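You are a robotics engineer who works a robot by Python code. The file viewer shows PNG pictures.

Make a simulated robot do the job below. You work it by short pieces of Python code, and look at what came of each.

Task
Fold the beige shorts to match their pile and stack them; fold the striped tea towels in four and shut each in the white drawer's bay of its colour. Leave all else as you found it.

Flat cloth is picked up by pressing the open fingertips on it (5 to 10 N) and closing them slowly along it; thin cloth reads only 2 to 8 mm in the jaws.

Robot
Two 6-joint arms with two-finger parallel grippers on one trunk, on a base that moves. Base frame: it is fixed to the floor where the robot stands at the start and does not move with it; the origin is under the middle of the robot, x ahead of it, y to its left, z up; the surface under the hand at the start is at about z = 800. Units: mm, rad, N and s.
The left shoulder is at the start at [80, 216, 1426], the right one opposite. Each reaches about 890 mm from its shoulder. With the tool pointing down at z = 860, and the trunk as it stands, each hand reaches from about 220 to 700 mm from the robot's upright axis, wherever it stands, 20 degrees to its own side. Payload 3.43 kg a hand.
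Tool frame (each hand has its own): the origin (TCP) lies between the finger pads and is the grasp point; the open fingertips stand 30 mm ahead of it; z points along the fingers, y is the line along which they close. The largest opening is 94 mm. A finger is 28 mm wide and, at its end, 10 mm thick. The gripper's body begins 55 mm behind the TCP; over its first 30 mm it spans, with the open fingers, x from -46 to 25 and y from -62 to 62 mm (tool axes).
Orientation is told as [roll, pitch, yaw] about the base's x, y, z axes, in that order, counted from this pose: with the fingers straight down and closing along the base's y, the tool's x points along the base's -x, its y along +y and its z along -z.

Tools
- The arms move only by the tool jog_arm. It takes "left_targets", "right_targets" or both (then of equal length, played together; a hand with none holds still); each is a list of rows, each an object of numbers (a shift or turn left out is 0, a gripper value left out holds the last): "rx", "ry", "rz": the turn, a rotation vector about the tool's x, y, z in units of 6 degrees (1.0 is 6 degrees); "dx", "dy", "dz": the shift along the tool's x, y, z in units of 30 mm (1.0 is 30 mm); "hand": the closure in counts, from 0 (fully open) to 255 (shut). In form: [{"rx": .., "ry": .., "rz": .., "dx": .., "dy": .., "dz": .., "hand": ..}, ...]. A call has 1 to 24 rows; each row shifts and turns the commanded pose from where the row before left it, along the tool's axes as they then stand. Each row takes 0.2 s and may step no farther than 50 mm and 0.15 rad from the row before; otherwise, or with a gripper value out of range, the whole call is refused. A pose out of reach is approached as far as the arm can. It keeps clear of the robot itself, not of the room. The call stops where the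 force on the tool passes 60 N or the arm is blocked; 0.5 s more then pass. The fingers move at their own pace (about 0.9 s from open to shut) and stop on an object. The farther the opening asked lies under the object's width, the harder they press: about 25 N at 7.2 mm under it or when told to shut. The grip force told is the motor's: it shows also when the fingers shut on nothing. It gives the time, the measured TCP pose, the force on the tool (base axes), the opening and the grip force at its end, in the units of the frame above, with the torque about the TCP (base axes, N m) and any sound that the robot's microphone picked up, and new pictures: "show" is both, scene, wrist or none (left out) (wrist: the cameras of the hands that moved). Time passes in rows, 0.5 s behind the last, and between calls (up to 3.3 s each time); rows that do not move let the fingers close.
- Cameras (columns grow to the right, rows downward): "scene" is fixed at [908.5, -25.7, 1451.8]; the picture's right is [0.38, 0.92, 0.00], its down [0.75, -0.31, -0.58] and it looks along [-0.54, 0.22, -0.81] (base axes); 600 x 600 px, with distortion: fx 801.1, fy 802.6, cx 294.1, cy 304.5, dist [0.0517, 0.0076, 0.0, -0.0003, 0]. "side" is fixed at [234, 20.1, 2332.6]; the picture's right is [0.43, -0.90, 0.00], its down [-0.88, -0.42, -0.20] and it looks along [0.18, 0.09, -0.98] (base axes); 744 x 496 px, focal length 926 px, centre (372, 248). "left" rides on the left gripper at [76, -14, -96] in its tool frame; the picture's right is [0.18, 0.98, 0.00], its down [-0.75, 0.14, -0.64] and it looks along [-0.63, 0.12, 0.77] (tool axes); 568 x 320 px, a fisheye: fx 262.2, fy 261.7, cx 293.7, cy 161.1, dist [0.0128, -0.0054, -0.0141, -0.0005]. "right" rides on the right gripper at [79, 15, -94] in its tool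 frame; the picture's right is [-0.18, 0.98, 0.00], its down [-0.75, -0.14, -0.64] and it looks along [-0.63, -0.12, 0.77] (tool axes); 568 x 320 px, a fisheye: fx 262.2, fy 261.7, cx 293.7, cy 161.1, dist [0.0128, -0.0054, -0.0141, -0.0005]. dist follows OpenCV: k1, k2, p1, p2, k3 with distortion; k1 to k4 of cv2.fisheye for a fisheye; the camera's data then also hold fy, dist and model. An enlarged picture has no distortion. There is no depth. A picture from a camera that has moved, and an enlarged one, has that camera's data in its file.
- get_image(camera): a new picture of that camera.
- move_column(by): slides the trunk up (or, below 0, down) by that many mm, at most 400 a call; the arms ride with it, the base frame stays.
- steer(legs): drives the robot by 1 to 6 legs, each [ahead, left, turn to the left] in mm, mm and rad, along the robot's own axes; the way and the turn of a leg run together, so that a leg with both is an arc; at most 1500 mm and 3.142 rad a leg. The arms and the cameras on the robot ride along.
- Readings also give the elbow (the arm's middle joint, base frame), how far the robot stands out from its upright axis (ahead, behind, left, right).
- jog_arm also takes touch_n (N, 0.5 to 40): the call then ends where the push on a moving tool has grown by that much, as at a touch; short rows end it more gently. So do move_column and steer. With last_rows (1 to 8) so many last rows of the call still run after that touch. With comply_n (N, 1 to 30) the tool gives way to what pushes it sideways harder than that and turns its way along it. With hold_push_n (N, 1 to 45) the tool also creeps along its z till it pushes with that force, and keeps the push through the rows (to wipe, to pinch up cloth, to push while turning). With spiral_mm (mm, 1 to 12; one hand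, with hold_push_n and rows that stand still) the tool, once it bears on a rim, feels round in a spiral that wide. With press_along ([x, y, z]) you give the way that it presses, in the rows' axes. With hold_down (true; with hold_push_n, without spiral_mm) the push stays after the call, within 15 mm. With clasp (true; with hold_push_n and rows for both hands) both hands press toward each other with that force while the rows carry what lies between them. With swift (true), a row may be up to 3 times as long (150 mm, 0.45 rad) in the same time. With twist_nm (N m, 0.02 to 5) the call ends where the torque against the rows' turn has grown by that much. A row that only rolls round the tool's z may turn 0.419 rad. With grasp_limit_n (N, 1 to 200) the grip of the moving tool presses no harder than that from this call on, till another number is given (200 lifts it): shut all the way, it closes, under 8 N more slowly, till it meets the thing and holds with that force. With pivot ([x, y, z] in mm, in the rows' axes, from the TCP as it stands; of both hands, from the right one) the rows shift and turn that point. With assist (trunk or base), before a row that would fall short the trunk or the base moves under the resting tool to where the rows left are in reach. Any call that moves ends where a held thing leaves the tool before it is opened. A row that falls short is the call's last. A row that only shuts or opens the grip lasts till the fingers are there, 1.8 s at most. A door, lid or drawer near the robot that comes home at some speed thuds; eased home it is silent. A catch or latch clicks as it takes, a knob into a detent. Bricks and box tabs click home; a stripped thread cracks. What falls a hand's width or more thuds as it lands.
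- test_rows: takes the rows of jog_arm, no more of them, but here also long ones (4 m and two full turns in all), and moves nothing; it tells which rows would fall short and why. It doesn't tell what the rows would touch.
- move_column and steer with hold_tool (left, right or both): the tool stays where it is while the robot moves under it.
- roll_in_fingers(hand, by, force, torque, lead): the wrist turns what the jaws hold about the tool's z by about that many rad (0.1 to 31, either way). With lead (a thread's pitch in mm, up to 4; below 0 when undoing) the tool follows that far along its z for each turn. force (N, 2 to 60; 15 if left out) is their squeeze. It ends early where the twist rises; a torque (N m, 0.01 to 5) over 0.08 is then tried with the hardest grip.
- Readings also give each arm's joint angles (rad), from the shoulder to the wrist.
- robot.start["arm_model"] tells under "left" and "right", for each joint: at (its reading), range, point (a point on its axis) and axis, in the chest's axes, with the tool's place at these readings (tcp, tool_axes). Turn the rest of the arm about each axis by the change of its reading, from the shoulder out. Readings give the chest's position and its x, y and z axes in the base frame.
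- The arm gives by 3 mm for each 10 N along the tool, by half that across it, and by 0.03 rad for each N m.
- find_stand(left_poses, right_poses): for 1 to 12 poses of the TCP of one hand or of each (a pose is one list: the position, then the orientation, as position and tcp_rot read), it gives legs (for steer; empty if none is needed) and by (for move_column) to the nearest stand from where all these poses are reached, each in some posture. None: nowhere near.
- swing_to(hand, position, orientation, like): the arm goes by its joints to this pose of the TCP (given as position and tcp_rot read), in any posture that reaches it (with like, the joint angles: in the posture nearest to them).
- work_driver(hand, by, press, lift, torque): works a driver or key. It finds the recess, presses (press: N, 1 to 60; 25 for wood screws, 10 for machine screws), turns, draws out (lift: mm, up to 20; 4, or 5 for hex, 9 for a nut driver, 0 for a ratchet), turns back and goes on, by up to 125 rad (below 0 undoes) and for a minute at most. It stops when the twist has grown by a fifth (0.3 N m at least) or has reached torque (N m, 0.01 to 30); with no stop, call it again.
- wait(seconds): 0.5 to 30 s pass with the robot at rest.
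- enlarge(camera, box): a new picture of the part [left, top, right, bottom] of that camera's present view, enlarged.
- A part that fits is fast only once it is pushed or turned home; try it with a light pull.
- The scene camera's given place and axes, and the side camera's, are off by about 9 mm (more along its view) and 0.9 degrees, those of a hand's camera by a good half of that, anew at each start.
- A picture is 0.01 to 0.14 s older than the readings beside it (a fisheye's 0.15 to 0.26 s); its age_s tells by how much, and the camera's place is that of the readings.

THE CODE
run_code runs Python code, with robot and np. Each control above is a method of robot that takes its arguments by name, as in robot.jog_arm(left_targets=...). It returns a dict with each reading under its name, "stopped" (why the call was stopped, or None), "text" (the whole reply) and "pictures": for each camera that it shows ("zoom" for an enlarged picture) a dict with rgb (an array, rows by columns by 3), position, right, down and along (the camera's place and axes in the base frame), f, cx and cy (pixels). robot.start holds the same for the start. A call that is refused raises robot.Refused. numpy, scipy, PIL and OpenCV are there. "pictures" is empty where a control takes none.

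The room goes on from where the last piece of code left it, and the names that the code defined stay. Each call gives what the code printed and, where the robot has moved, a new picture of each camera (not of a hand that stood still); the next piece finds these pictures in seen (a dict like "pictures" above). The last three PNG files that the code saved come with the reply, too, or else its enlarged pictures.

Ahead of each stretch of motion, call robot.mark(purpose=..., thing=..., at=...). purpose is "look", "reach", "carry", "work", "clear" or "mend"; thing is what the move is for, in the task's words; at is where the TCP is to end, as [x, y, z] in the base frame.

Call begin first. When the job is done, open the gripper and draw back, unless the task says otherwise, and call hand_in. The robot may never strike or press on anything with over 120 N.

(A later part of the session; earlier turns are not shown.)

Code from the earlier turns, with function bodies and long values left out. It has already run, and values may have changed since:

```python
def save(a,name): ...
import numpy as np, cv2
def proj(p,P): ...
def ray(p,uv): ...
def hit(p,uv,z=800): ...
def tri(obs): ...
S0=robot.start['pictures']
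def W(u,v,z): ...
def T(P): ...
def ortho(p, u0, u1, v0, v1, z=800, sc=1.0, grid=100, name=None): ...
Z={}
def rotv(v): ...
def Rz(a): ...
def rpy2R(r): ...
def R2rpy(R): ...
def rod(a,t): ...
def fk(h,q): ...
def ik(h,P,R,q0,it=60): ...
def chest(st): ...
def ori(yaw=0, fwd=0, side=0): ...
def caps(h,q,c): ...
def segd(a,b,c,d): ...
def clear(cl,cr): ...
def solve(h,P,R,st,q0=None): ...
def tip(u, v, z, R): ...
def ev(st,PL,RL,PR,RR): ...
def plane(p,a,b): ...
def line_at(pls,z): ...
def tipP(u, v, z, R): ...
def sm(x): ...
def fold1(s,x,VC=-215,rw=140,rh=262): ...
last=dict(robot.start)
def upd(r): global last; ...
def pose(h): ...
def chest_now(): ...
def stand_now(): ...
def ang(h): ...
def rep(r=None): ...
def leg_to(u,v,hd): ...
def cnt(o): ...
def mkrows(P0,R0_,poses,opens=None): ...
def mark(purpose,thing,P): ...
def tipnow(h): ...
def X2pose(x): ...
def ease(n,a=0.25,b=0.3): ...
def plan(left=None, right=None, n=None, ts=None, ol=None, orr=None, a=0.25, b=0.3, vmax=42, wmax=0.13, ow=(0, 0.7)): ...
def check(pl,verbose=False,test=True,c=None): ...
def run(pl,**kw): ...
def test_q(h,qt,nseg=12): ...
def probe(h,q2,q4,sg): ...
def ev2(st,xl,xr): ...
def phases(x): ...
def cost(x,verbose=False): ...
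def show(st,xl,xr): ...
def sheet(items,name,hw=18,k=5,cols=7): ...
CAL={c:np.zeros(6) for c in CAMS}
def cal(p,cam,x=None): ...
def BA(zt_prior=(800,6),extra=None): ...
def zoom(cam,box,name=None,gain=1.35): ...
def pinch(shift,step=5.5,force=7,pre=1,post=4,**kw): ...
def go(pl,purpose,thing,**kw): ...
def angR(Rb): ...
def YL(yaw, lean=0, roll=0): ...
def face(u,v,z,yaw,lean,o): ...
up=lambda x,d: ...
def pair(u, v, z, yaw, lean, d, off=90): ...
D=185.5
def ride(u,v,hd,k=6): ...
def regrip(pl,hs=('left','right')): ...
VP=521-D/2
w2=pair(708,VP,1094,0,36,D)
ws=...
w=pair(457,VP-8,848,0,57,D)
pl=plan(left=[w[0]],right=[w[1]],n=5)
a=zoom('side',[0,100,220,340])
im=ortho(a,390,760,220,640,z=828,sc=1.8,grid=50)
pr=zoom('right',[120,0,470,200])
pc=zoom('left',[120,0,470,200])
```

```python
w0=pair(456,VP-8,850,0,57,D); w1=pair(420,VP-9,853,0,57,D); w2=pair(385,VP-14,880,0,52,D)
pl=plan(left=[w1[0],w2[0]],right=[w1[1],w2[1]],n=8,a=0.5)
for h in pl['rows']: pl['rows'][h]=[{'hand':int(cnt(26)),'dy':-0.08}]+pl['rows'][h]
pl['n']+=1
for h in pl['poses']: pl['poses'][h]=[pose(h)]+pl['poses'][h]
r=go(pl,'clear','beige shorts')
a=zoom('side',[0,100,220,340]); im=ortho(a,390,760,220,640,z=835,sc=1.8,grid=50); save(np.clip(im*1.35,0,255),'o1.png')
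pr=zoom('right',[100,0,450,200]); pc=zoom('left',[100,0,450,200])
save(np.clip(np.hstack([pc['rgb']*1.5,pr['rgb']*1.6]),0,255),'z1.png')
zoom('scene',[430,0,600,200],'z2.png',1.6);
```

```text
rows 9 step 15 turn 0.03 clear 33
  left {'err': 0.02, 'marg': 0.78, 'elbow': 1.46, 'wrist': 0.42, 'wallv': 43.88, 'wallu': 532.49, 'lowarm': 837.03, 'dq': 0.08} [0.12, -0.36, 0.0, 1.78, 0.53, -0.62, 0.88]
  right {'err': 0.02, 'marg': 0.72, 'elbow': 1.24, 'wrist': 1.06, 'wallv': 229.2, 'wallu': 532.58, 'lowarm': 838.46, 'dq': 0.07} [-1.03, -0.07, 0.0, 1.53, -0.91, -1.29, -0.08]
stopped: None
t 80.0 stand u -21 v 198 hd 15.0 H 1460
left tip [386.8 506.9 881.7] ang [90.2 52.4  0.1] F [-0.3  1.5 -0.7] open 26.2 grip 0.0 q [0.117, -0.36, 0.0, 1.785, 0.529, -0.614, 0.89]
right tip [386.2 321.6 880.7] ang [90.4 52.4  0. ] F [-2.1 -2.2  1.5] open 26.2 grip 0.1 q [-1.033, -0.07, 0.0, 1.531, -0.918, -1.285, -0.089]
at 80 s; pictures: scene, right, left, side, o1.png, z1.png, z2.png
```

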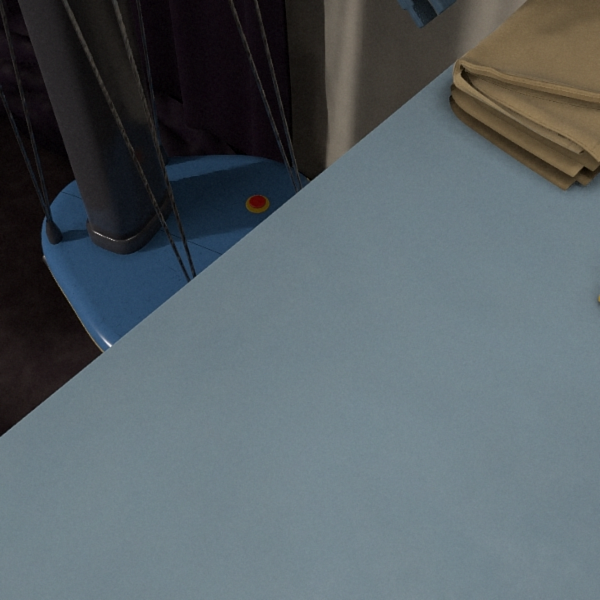

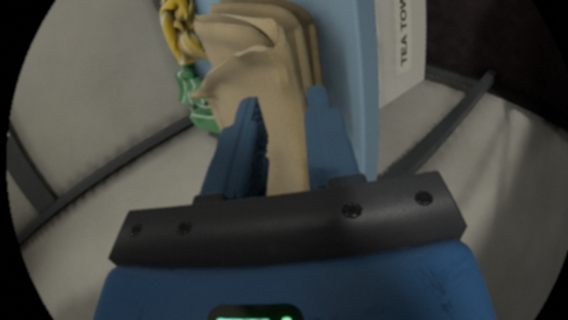

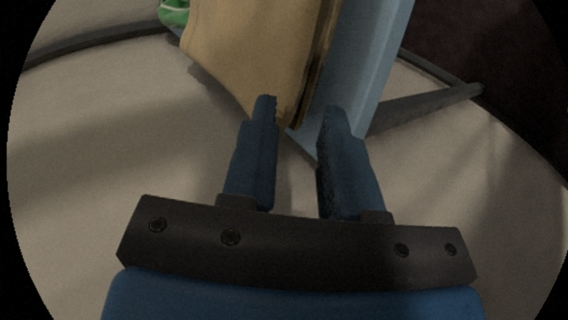

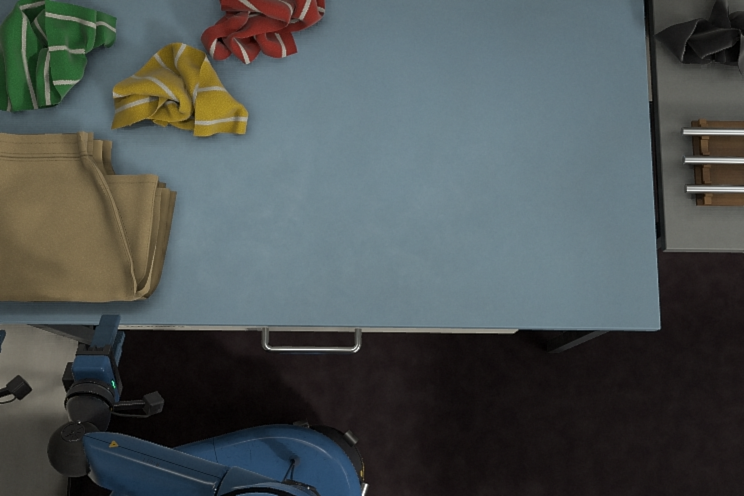

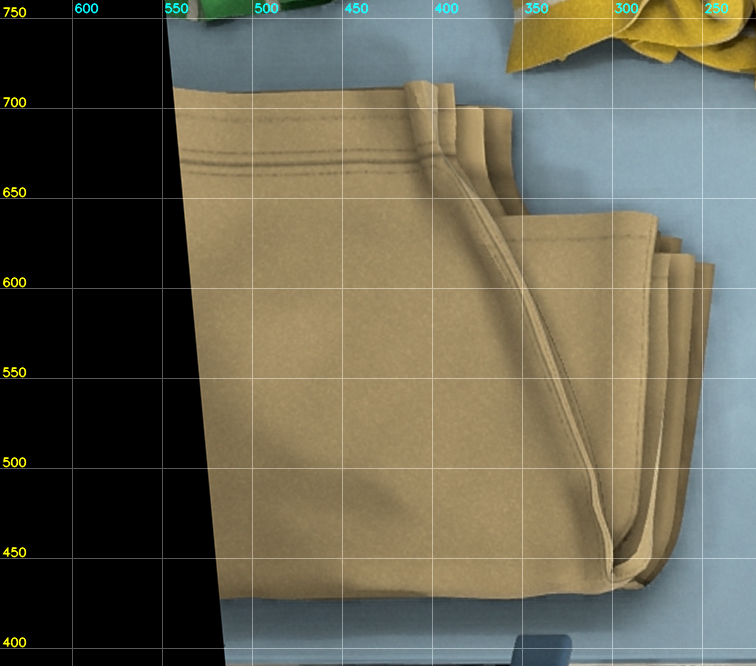

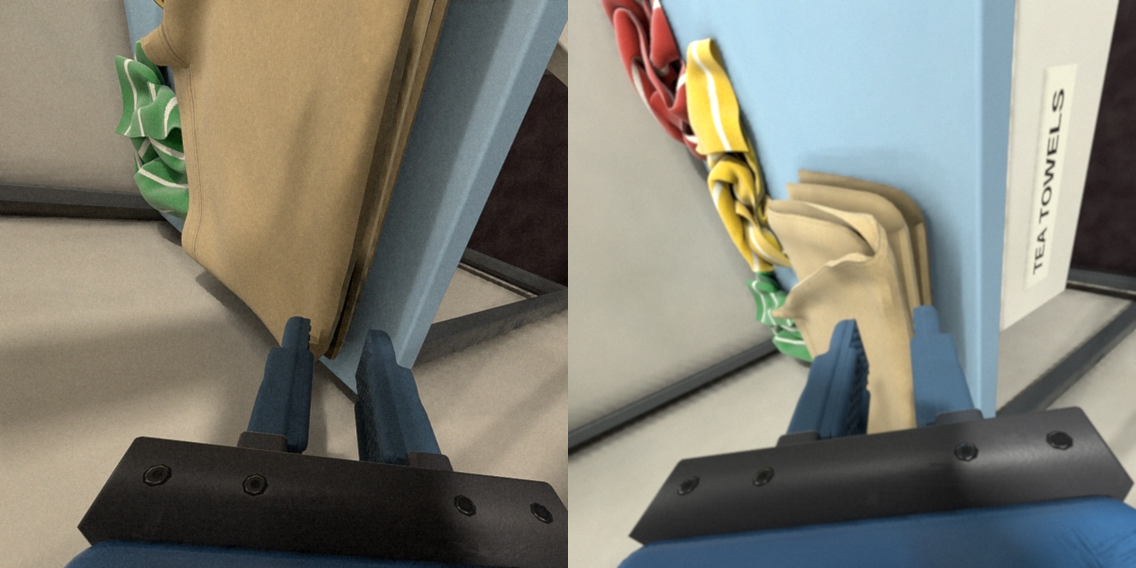

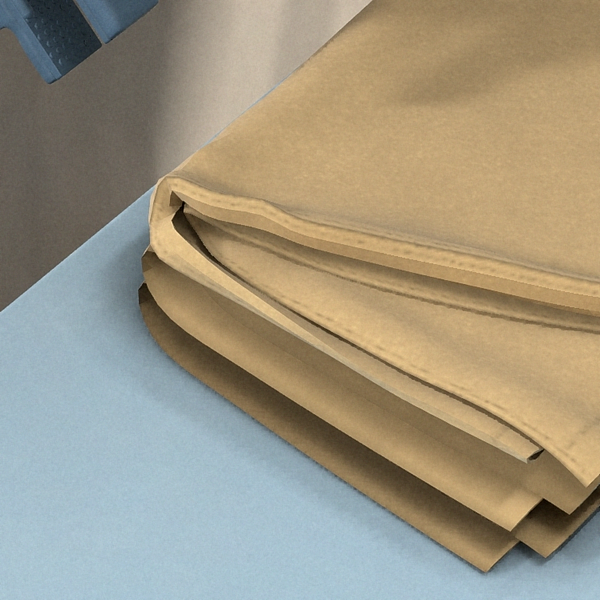

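```python
zy=zoom('side',[100,30,260,145],'z1.png',1.5)
zr=zoom('side',[190,0,340,80],'z2.png',1.7)
zg=zoom('side',[0,0,130,120],'z3.png',1.9)
```

```text
at 80 s; pictures: z1.png, z2.png, z3.png
```

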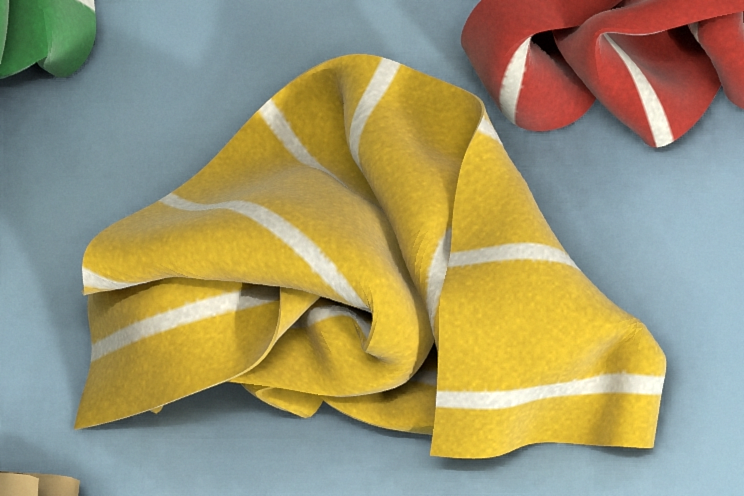

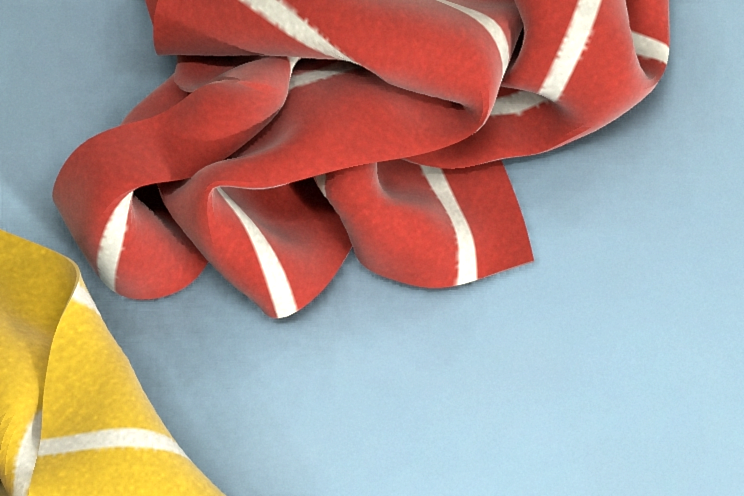

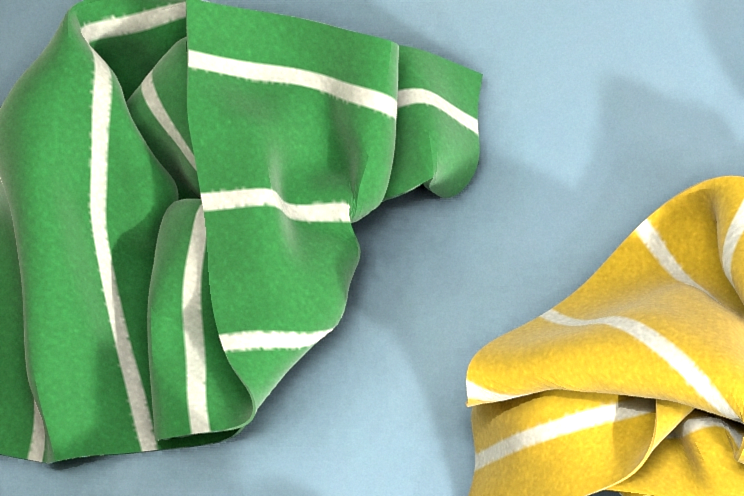

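```python
def look(cam,P,half=120):
    p=cal(robot.get_image(camera=cam)['pictures'][cam],cam)
    uv=proj(p,P); d=np.linalg.norm(np.asarray(P)-p['position']); hw=max(20,half*p['f']/d)
    H_,W_=p['rgb'].shape[:2]
    b=[np.clip(uv[0]-hw,0,W_-10),np.clip(uv[1]-hw,0,H_-10),np.clip(uv[0]+hw,10,W_),np.clip(uv[1]+hw,10,H_)]
    return zoom(cam,b)
def side_by(ps,name,gain=None):
    ims=[]
    for p in ps:
        im=p['rgb'].astype(float); g=gain or 200/np.percentile(im.max(2),92); im=np.clip(im*g,0,255)
        if im.shape[0]<600: im=np.pad(im,((0,600-im.shape[0]),(0,0),(0,0)))
        ims.append(im[:600])
    save(np.hstack(ims),name); return np.cumsum([0]+[i.shape[1] for i in ims])
pr=look('right',W(760,280,820),130); pc=look('left',W(760,280,820),130)
print(side_by([pc,pr],'z1.png'))
l3=cal(Z['l3'],'left')
print(side_by([l3,cal(Z['b'],'left')],'z2.png'))
```

```text
[   0  568 1136]
[   0  568 1136]
at 80 s; pictures: z1.png, z2.png
```

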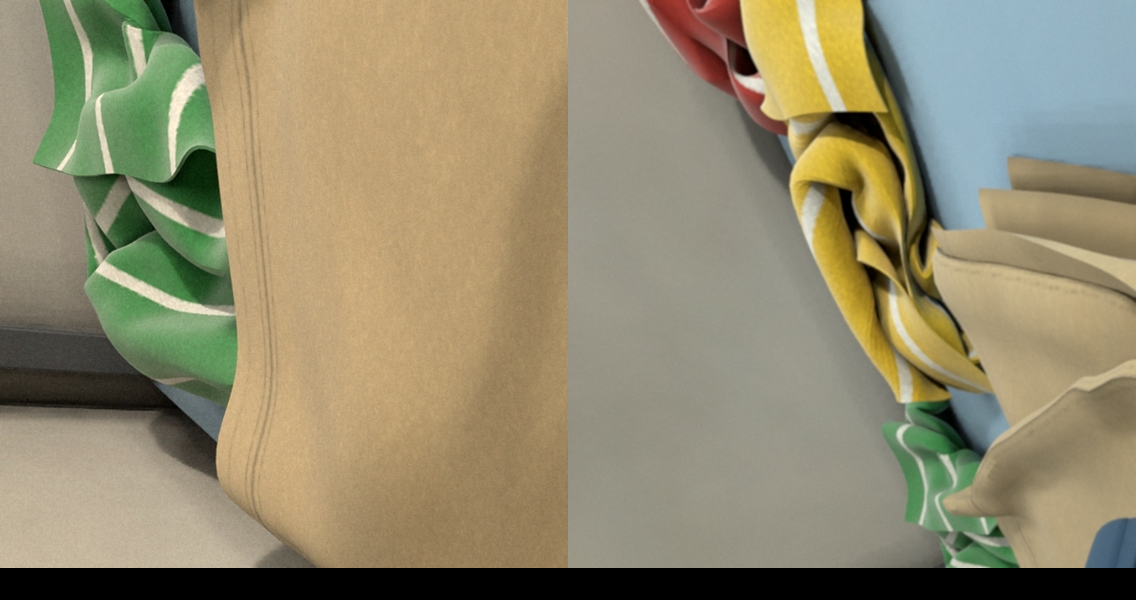

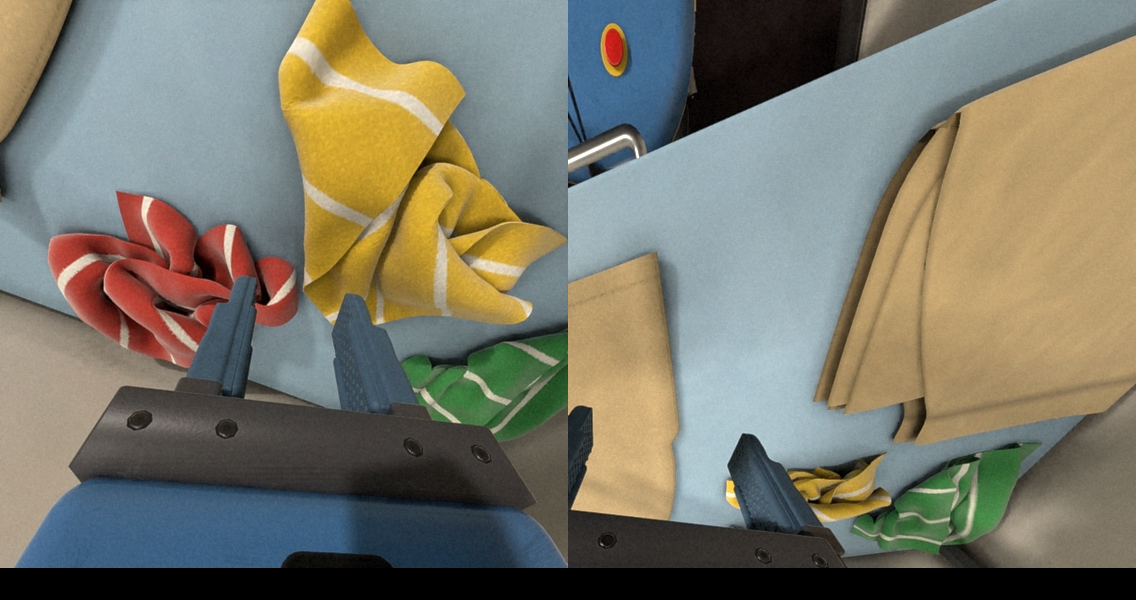

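```python
Lb=cal(Z['b'],'left')
def tp(name,*obs):
    X=tri(list(obs)); print(name,T(X[0]),X[1]); return T(X[0])
tp('Y1',(zy,(432,456)),(pr,(887-568,112)),(l3,(464,95)))
tp('Y1 stripe1 at long edge',(zy,(436,400)),(pr,(838-568,111)),(l3,(441,130)))
tp('Y1 stripe2 at long edge',(zy,(449,259)),(l3,(369,224)))
tp('Y1 short edge ridge',(zy,(490,458)),(l3,(435,62)))
tp('Y2',(zy,(75,428)),(pr,(992-568,392)),(Lb,(887-568,453)))
tp('Y2 stripe1',(zy,(91,353)),(l3,(520,273)))
tp('Y stripe2',(zy,(84,279)),(l3,(529,308)),(pr,(906-568,401)))
tp('G1',(zg,(187,0)),(pc,(33,163)),(pr,(906-568,519)))
tp('hump',(pr,(945-568,505)),(cal(seen['side'],'side'),(86,132)));
```

```text
Y1 [718.8 225.8 812.1] [2.2, 1.1, 1.3]
Y1 stripe1 at long edge [735.8 221.5 829.1] [1.6, 0.8, 0.9]
Y1 stripe2 at long edge [787.7 215.4 844.9] [1.0, 1.0]
Y1 short edge ridge [718.3 203.2 808.6] [1.4, 1.4]
Y2 [725.5 359.8 811.2] [5.6, 4.8, 4.6]
Y2 stripe1 [764.3 365.2 800.8] [2.0, 2.0]
Y stripe2 [775.1 354.  849.6] [0.7, 2.1, 1.6]
G1 [938.1 477.  863.1] [0.7, 2.0, 2.2]
hump [701.9 392.5 869.5] [3.5, 3.5]
at 80 s; pictures: none, as the robot has not moved
```

```python
pl=plan(left=[[410,495,925,65,38,0],[490,480,945]+YL(15,16)],right=[[430,270,930,65,38,0],[560,130,950]+YL(15,16)],ol=40,orr=40)
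r=go(pl,'reach','yellow tea towel',at='left')
lg=ride(110,70,0,3)
mark('reach','yellow tea towel',W(690,225,975))
r=upd(robot.steer(legs=[lg])); rep(r)
pc=look('left',W(760,280,820),150); print(side_by([pc],'z1.png'))
```

```text
rows 15 step 27 turn 0.13 clear 35
  left {'err': 0.03, 'marg': 0.42, 'elbow': 1.65, 'wrist': 0.64, 'wallv': 47.37, 'wallu': 487.28, 'lowarm': 884.04, 'dq': 0.12} [-0.18, 0.22, 0.0, 1.65, -0.05, -1.59, 0.17]
  right {'err': 0.0, 'marg': 0.38, 'elbow': 1.55, 'wrist': 1.29, 'wallv': 237.09, 'wallu': 417.27, 'lowarm': 883.42, 'dq': 0.1} [0.0, 0.14, 0.0, 1.77, 0.0, -1.63, -0.0]
stopped: None
t 83.4 stand u -21 v 198 hd 15.0 H 1460
left tip [490.7 479.5 943.5] ang [15.5 15.   4.6] F [-1.3  0.1  0. ] open 40.1 grip 0.0 q [-0.182, 0.222, 0.0, 1.639, -0.058, -1.592, 0.171]
right tip [559.7 129.1 949. ] ang [15.4 15.3  4.7] F [-1.  -0.8  0.7] open 41.0 grip 0.0 q [0.007, 0.138, 0.0, 1.766, 0.009, -1.627, -0.002]
[ 26. 159.  10.] [561. 395. 944.] 140 419 [599.  40. 949.] 495 382
[ 70. 116.   5.] [623. 305. 944.] 215 358 [630. -52. 949.] 585 351
[110.  70.   0.] [677. 210. 944.] 267 304 [ 653. -147.  949.] 678 328
stopped: None
t 85.3 stand u 108 v 74 hd 0.0 H 1460
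left tip [675.4 212.4 944. ] ang [ 0.  15.8  0.3] F [-1.6  0.2  0.3] open 40.1 grip 0.1 q [-0.182, 0.22, 0.0, 1.641, -0.058, -1.592, 0.173]
right tip [ 651.9 -143.8  950.4] ang [-0.1 16.   0.1] F [-2.4 -0.5 -0.8] open 41.0 grip 0.2 q [0.005, 0.138, 0.0, 1.765, 0.007, -1.625, -0.002]
[  0 568]
at 85 s; pictures: scene, right, left, side, z1.png
```

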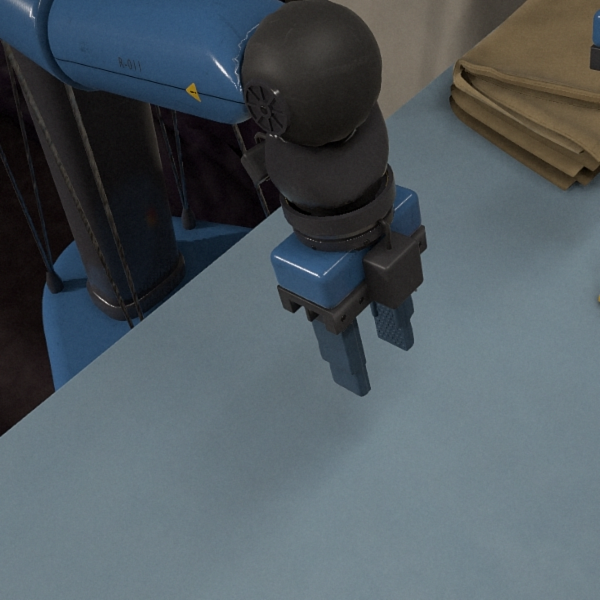

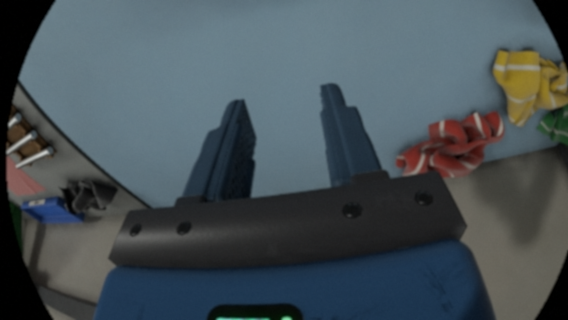

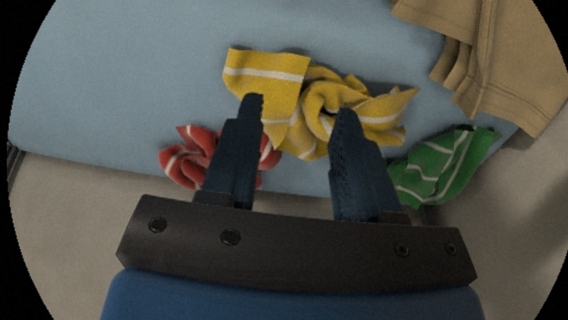

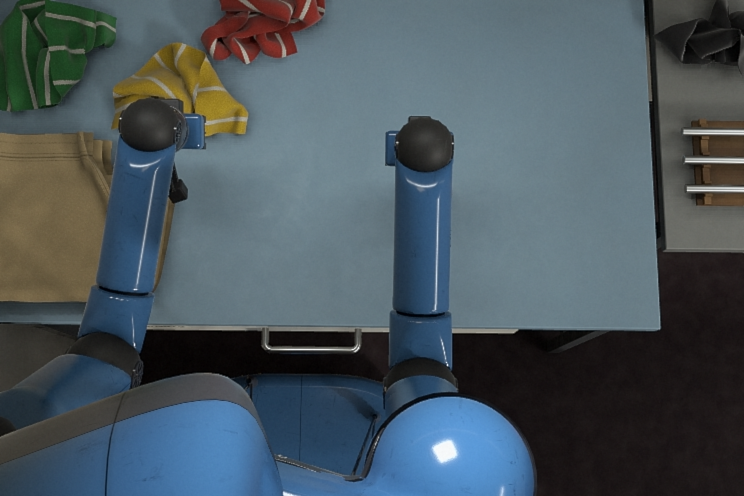

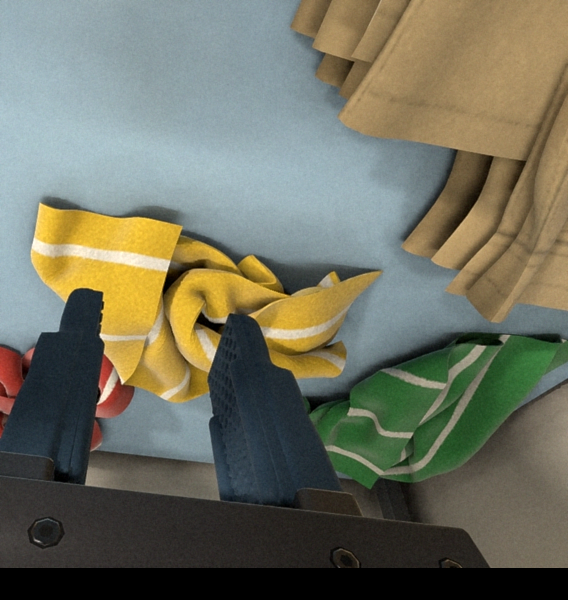

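```python
pc=look('left',W(740,225,825),60); pr2=look('right',W(740,225,825),90)
print(side_by([pc,pr2],'z1.png'))
```

```text
[   0  568 1136]
at 85 s; pictures: z1.png
```

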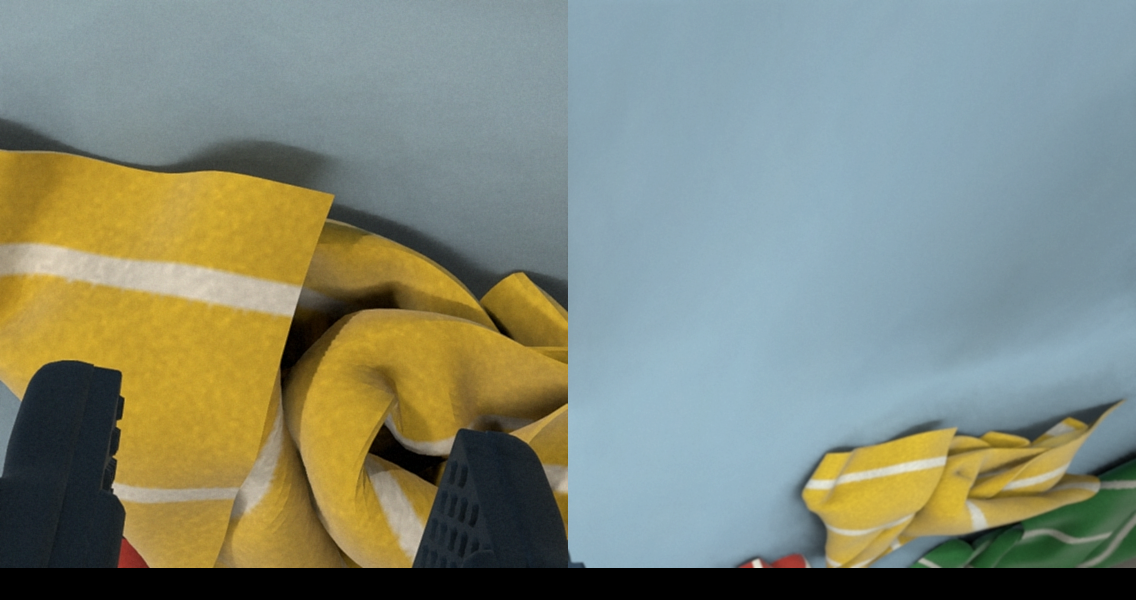

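```python
tp('Y1',(zy,(432,456)),(pr,(887-568,112)),(l3,(464,95)),(pc,(334,195)),(pr2,(957-568,428)))
tp('s1',(zy,(436,400)),(pr,(838-568,111)),(pc,(297,301)),(pr2,(944-568,461)))
tp('s2',(zy,(449,259)),(l3,(369,224)),(pc,(236,492)),(pr2,(913-568,517)))
tp('short edge',(zy,(490,458)),(pc,(212,171)))
tp('lower layer edge',(zy,(430,431)),(pc,(326,221)))
tp('swirl',(zy,(378,396)),(pc,(395,311)),(pr,(858-568,128)))
tp('Y2',(zy,(75,428)),(pr2,(1124-568,400)),(Lb,(887-568,453)));
```

```text
Y1 [719.  227.3 810.8] [3.1, 1.9, 0.7, 4.5, 1.5]
s1 [736.3 222.8 827. ] [2.3, 2.4, 4.6, 2.5]
s2 [785.9 219.5 841.6] [4.6, 4.0, 2.9, 5.8]
short edge [719.2 203.1 806.9] [1.1, 1.1]
lower layer edge [734.2 231.3 794.6] [2.4, 2.4]
swirl [733.6 240.7 827.1] [3.8, 8.9, 11.4]
Y2 [733.3 369.9 796.1] [0.8, 0.7, 0.6]
at 85 s; pictures: none, as the robot has not moved
```

```python
pl=plan(left=[[712,222,880,0,15,-16],[722,215,848,0,15,-22]],ol=50,n=7); r=go(pl,'reach','yellow tea towel')
def dots(p,pts,col=(255,0,255)):
    q=dict(p); im=p['rgb'].copy()
    for P in pts:
        uv=proj(p,P); cv2.circle(im,(int(round(uv[0])),int(round(uv[1]))),2,col,-1)
    q['rgb']=im; return q
def padpts(x,o):
    P,R=X2pose(x); return [P+R@np.array([a,b*o/2,30]) for a in (-14,14) for b in (-1,1)]
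G=[727,208,816.4,0,15,-22]
pc=look('left',W(735,215,825),60)
print(side_by([dots(dots(pc,padpts(G,50)),padpts(tipnow('left'),last['left_opening']),(0,255,0))],'z1.png'))
```

```text
rows 7 step 20 turn 0.07 clear 213
  left {'err': 0.01, 'marg': 0.44, 'elbow': 1.08, 'wrist': 1.21, 'wallv': 260.41, 'wallu': 258.88, 'lowarm': 893.53, 'dq': 0.12} [0.02, 0.36, 0.0, 1.08, 0.4, -1.21, -0.07]
stopped: None
t 87.1 stand u 110 v 69 hd 0.0 H 1460
left tip [723.8 212.8 847.1] ang [  0.  15. -22.] F [-0.5  0.8 -0.6] open 50.2 grip 0.1 q [0.026, 0.361, 0.0, 1.086, 0.407, -1.204, -0.077]
right tip [ 653.7 -147.1  948.8] ang [-0.  15.9  0.4] F [-1.6  0.1  0.9] open 41.0 grip 0.0 q [0.005, 0.138, 0.0, 1.765, 0.007, -1.625, -0.002]
[  0 568]
at 87 s; pictures: scene, right, left, side, z1.png
```

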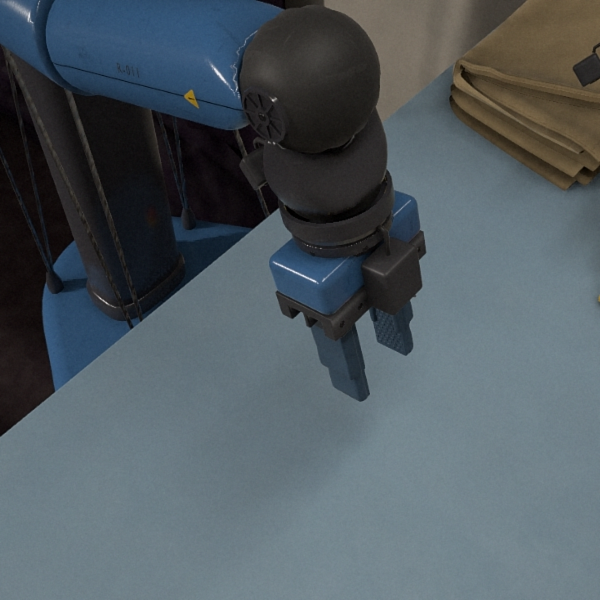

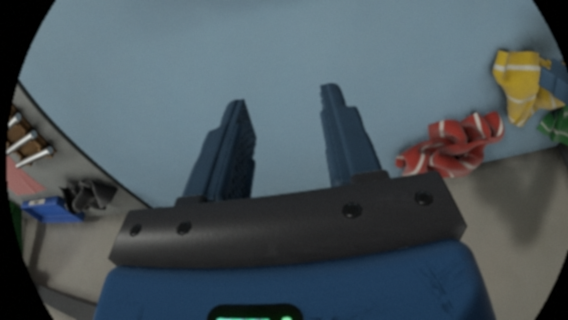

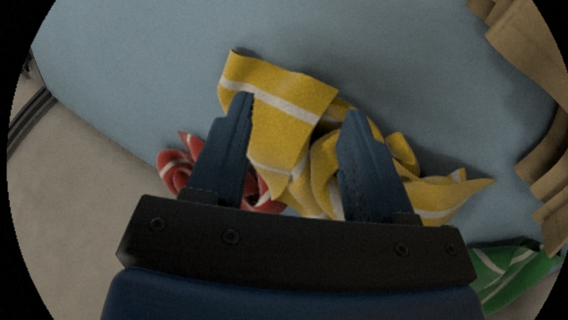

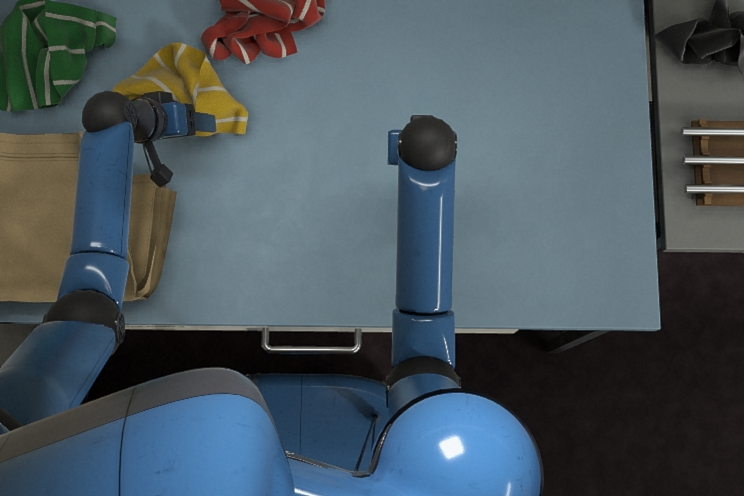

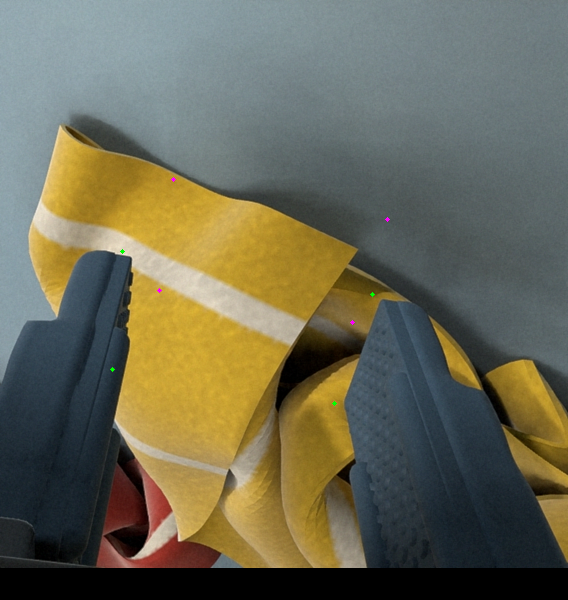

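```python
def uncal(p,cam):
    x=CAL[cam]; B=np.array([p['right'],p['down'],p['along']]).T; A=B@rotv(x[3:]/1000).T; q=dict(p)
    q['position']=p['position']-A@x[:3]; q['right'],q['down'],q['along']=A.T; return q
rawL=uncal(pc,'left'); pts=padpts(tipnow('left'),last['left_opening'])
FT=[('left',rawL,pts[2],(131,256)),('left',rawL,pts[3],(382,299)),('left',rawL,pts[1],(345,403))]
print([proj(pc,P) for P in pts])
def extra(cs):
    out=[]
    for cam,p,P,uv in FT: out+=list((proj(cal(p,cam,cs[cam]),P)-uv)/3.0)
    return out
F=BA((800.5,0.7),extra)
side=cal(S0['side'],'side')
G=[728,208,816,0,15,-22]
pl=plan(left=[G],n=4); r=go(pl,'reach','yellow tea towel')
def shut(hs,step=7,to=13):
    n=max(int(np.ceil((last[h+'_opening']-to)/step)) for h in hs)
    return upd(robot.jog_arm(**{h+'_targets':[{'hand':int(cnt(o))} for o in np.linspace(last[h+'_opening'],to,n+1)[1:]]+[{'hand':255}] for h in hs}))
pc0=look('left',W(730,212,822),60)
r=shut(['left'],step=10); rep(r)
pc=look('left',W(730,212,822),60); side_by([pc0,pc],'z1.png');
```

```text
[array([112.2, 369.4]), array([333.7, 403. ]), array([122. , 250.7]), array([371.7, 293.8])]
side [ 0.3  2.6 16.6 -0.4  2.9 -0.6]
scene [-5.2  0.6 -6.2 -6.4  5.2 16.8]
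left [-2.1  0.5  3.1 -0.7 -2.9  1.7]
right [ 2.6  8.5 -0.4 -0.8  1.6  2.4]
zt 800.2625897153503 rms 0.4819490963167077
rows 4 step 10 turn 0.00 clear 275
  left {'err': 0.0, 'marg': 0.83, 'elbow': 0.9, 'wrist': 1.08, 'wallv': 264.01, 'wallu': 252.88, 'lowarm': 861.53, 'dq': 0.06} [0.02, 0.41, 0.0, 0.9, 0.43, -1.08, -0.13]
stopped: None
t 88.1 stand u 110 v 69 hd 0.0 H 1460
left tip [728.5 207.7 816.9] ang [  0.  15. -22.] F [-1.3  2.2 -0.3] open 50.2 grip 0.0 q [0.016, 0.412, 0.0, 0.906, 0.428, -1.082, -0.124]
right tip [ 653.8 -147.1  948.7] ang [-0.  15.9  0.4] F [-1.5 -0.7  1. ] open 41.0 grip 0.1 q [0.005, 0.138, 0.0, 1.765, 0.007, -1.625, -0.002]
stopped: None
t 99.8 stand u 110 v 69 hd 0.0 H 1460
left tip [727.7 207.1 815.8] ang [  0.   15.  -21.9] F [ 0.3  2.5 -1. ] open 8.4 grip 12.1 q [0.014, 0.412, 0.0, 0.904, 0.426, -1.079, -0.122]
right tip [ 653.7 -147.1  948.8] ang [-0.  15.9  0.4] F [-1.5 -0.6  0.9] open 41.0 grip 0.0 q [0.005, 0.138, 0.0, 1.765, 0.007, -1.625, -0.002]
at 100 s; pictures: scene, left, side, z1.png
```

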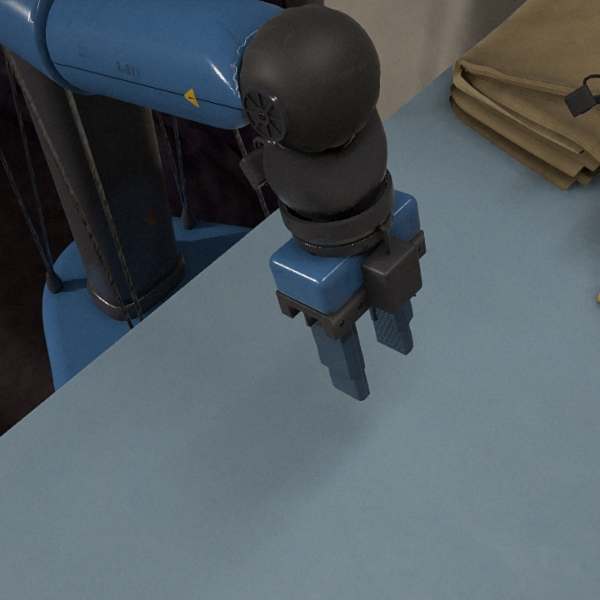

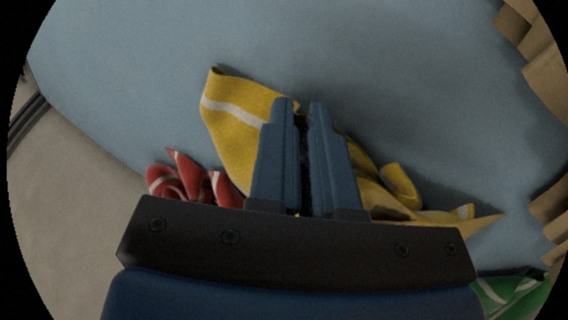

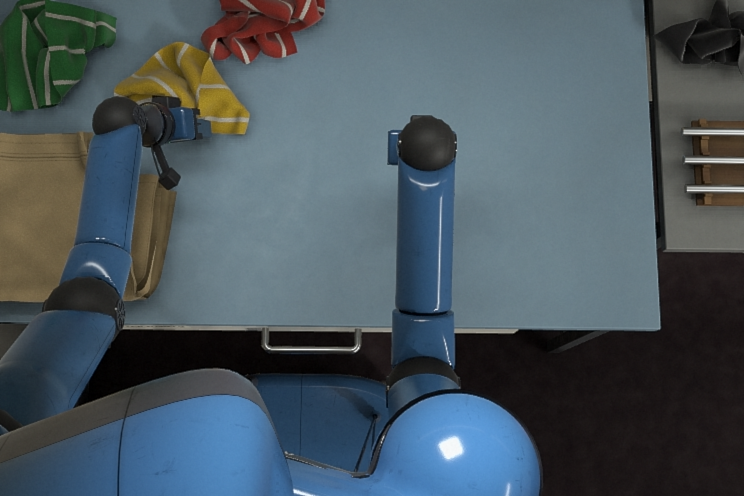

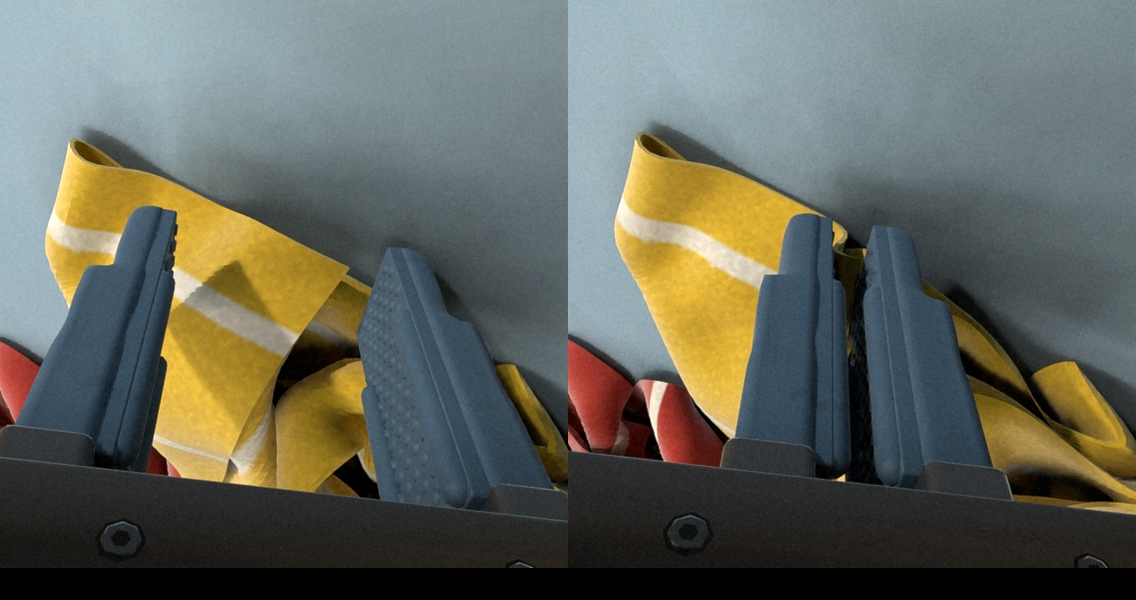

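```python
pl=regrip(plan(left=[[724,195,850,0,15,-16],[715,170,890,0,18,-8]],n=6,a=0.5)); r=go(pl,'carry','yellow tea towel')
P=W(*tipnow('left')[:3])-np.array([0,0,25])
pc=look('left',P,80); pr=look('right',P,70); side_by([pc,pr],'z1.png'); zoom('side',[100,30,320,180],'z2.png',1.5);
```

```text
rows 6 step 21 turn 0.06 clear 195
  left {'err': 0.01, 'marg': 0.69, 'elbow': 0.94, 'wrist': 1.1, 'wallv': 267.15, 'wallu': 253.53, 'lowarm': 867.42, 'dq': 0.1} [-0.18, 0.29, 0.0, 1.35, 0.08, -1.31, 0.2]
stopped: None
t 101.4 stand u 110 v 69 hd 0.0 H 1460
left tip [714.9 170.3 891. ] ang [ 0.  18.  -8.1] F [-1.5  0.9 -1.2] open 8.2 grip 11.2 q [-0.182, 0.293, 0.0, 1.356, 0.079, -1.316, 0.197]
right tip [ 653.5 -147.2  948.8] ang [-0.  15.9  0.4] F [-1.6 -0.8  1. ] open 41.0 grip 0.1 q [0.005, 0.138, 0.0, 1.765, 0.007, -1.625, -0.002]
at 102 s; pictures: scene, left, side, z1.png, z2.png
```

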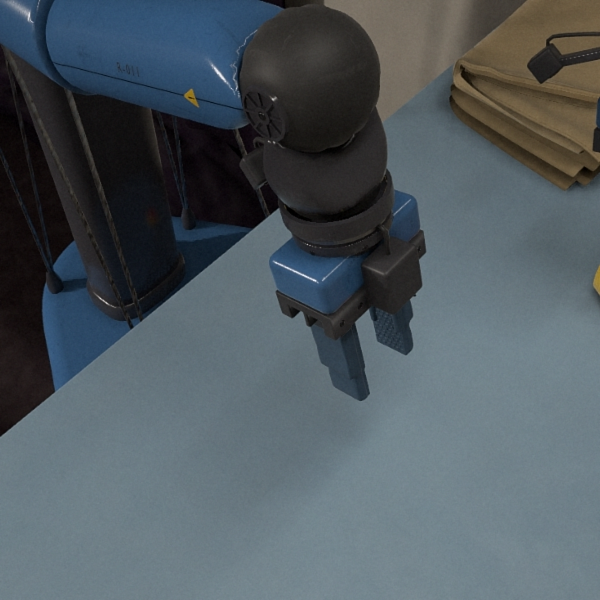

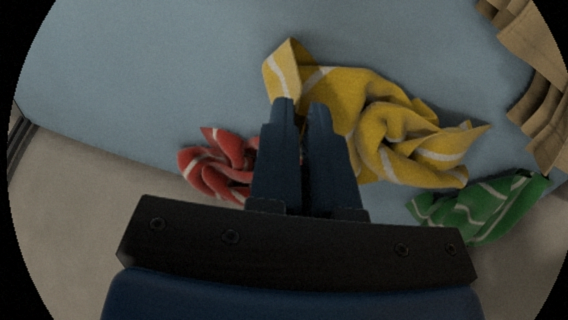

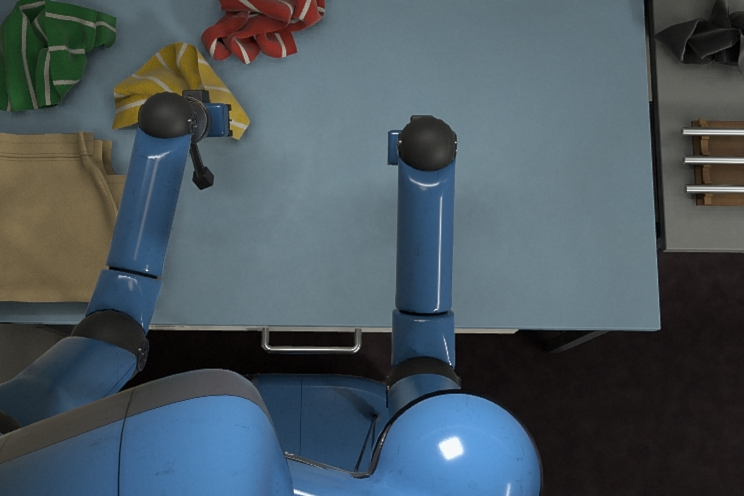

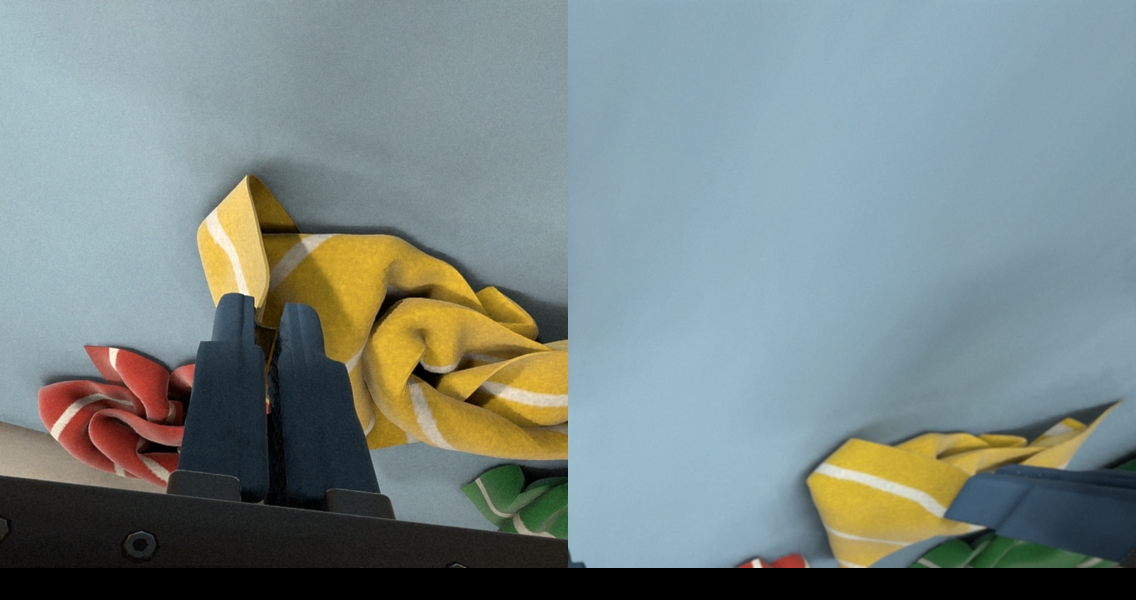

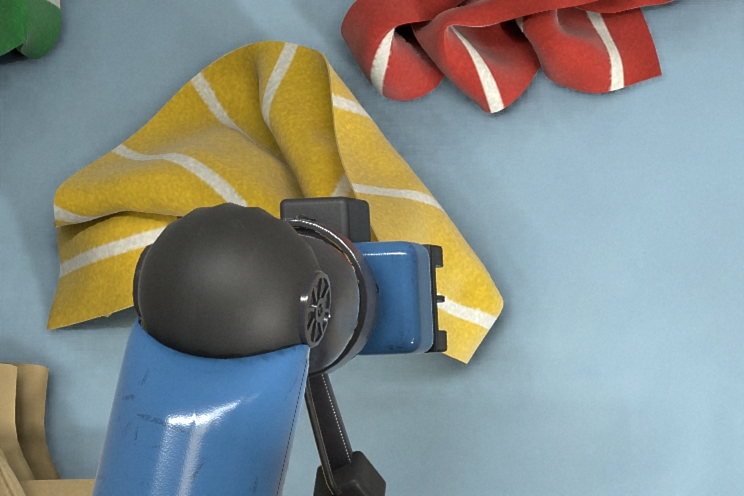

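```python
pl=plan(left=[[690,150,1000,-20,30,-4],[650,125,1160,-60,52,0],[610,110,1300,-90,70,0]],right=[[620,-180,965,20,25,10],[580,-200,975,45,30,22],[560,-200,980,60,30,30]],orr=50,b=0.4)
r=go(pl,'carry','yellow tea towel',at='left')
P=W(610,110,1020)
pr=look('right',P,300); ps=zoom('scene',[200,0,600,400]); side_by([pr,ps],'z1.png')
```

```text
rows 20 step 30 turn 0.13 clear 195
  left {'err': 0.02, 'marg': 0.03, 'elbow': 1.38, 'wrist': 1.32, 'wallv': 268.42, 'wallu': 268.07, 'lowarm': 955.53, 'dq': 0.12} [-0.72, 0.17, 0.0, 2.54, -0.67, -1.58, -1.29]
  right {'err': 0.04, 'marg': 0.39, 'elbow': 1.78, 'wrist': 1.51, 'wallv': 680.49, 'wallu': 329.4, 'lowarm': 995.46, 'dq': 0.12} [0.55, -0.15, 0.0, 2.03, 0.68, -1.61, -1.33]
stopped: stopped in row 11 (left hand): the held thing left the tool; the commanded pose is now the measured one
t 104.0 stand u 110 v 69 hd 0.0 H 1460
left tip [ 659.4  129.4 1123.4] ang [-50.8  46.7   0.2] F [ 0.9 -0.3  0.3] open 0.0 grip 19.8 q [-0.482, 0.101, 0.0, 2.187, -0.346, -1.538, -0.534]
right tip [ 587.4 -198.1  974.2] ang [40.1 29.7 19.7] F [-3.6 -0.2  0.7] open 47.0 grip 0.0 q [0.405, -0.119, 0.0, 2.028, 0.482, -1.522, -0.939]
at 104 s; pictures: scene, right, left, side, z1.png
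```

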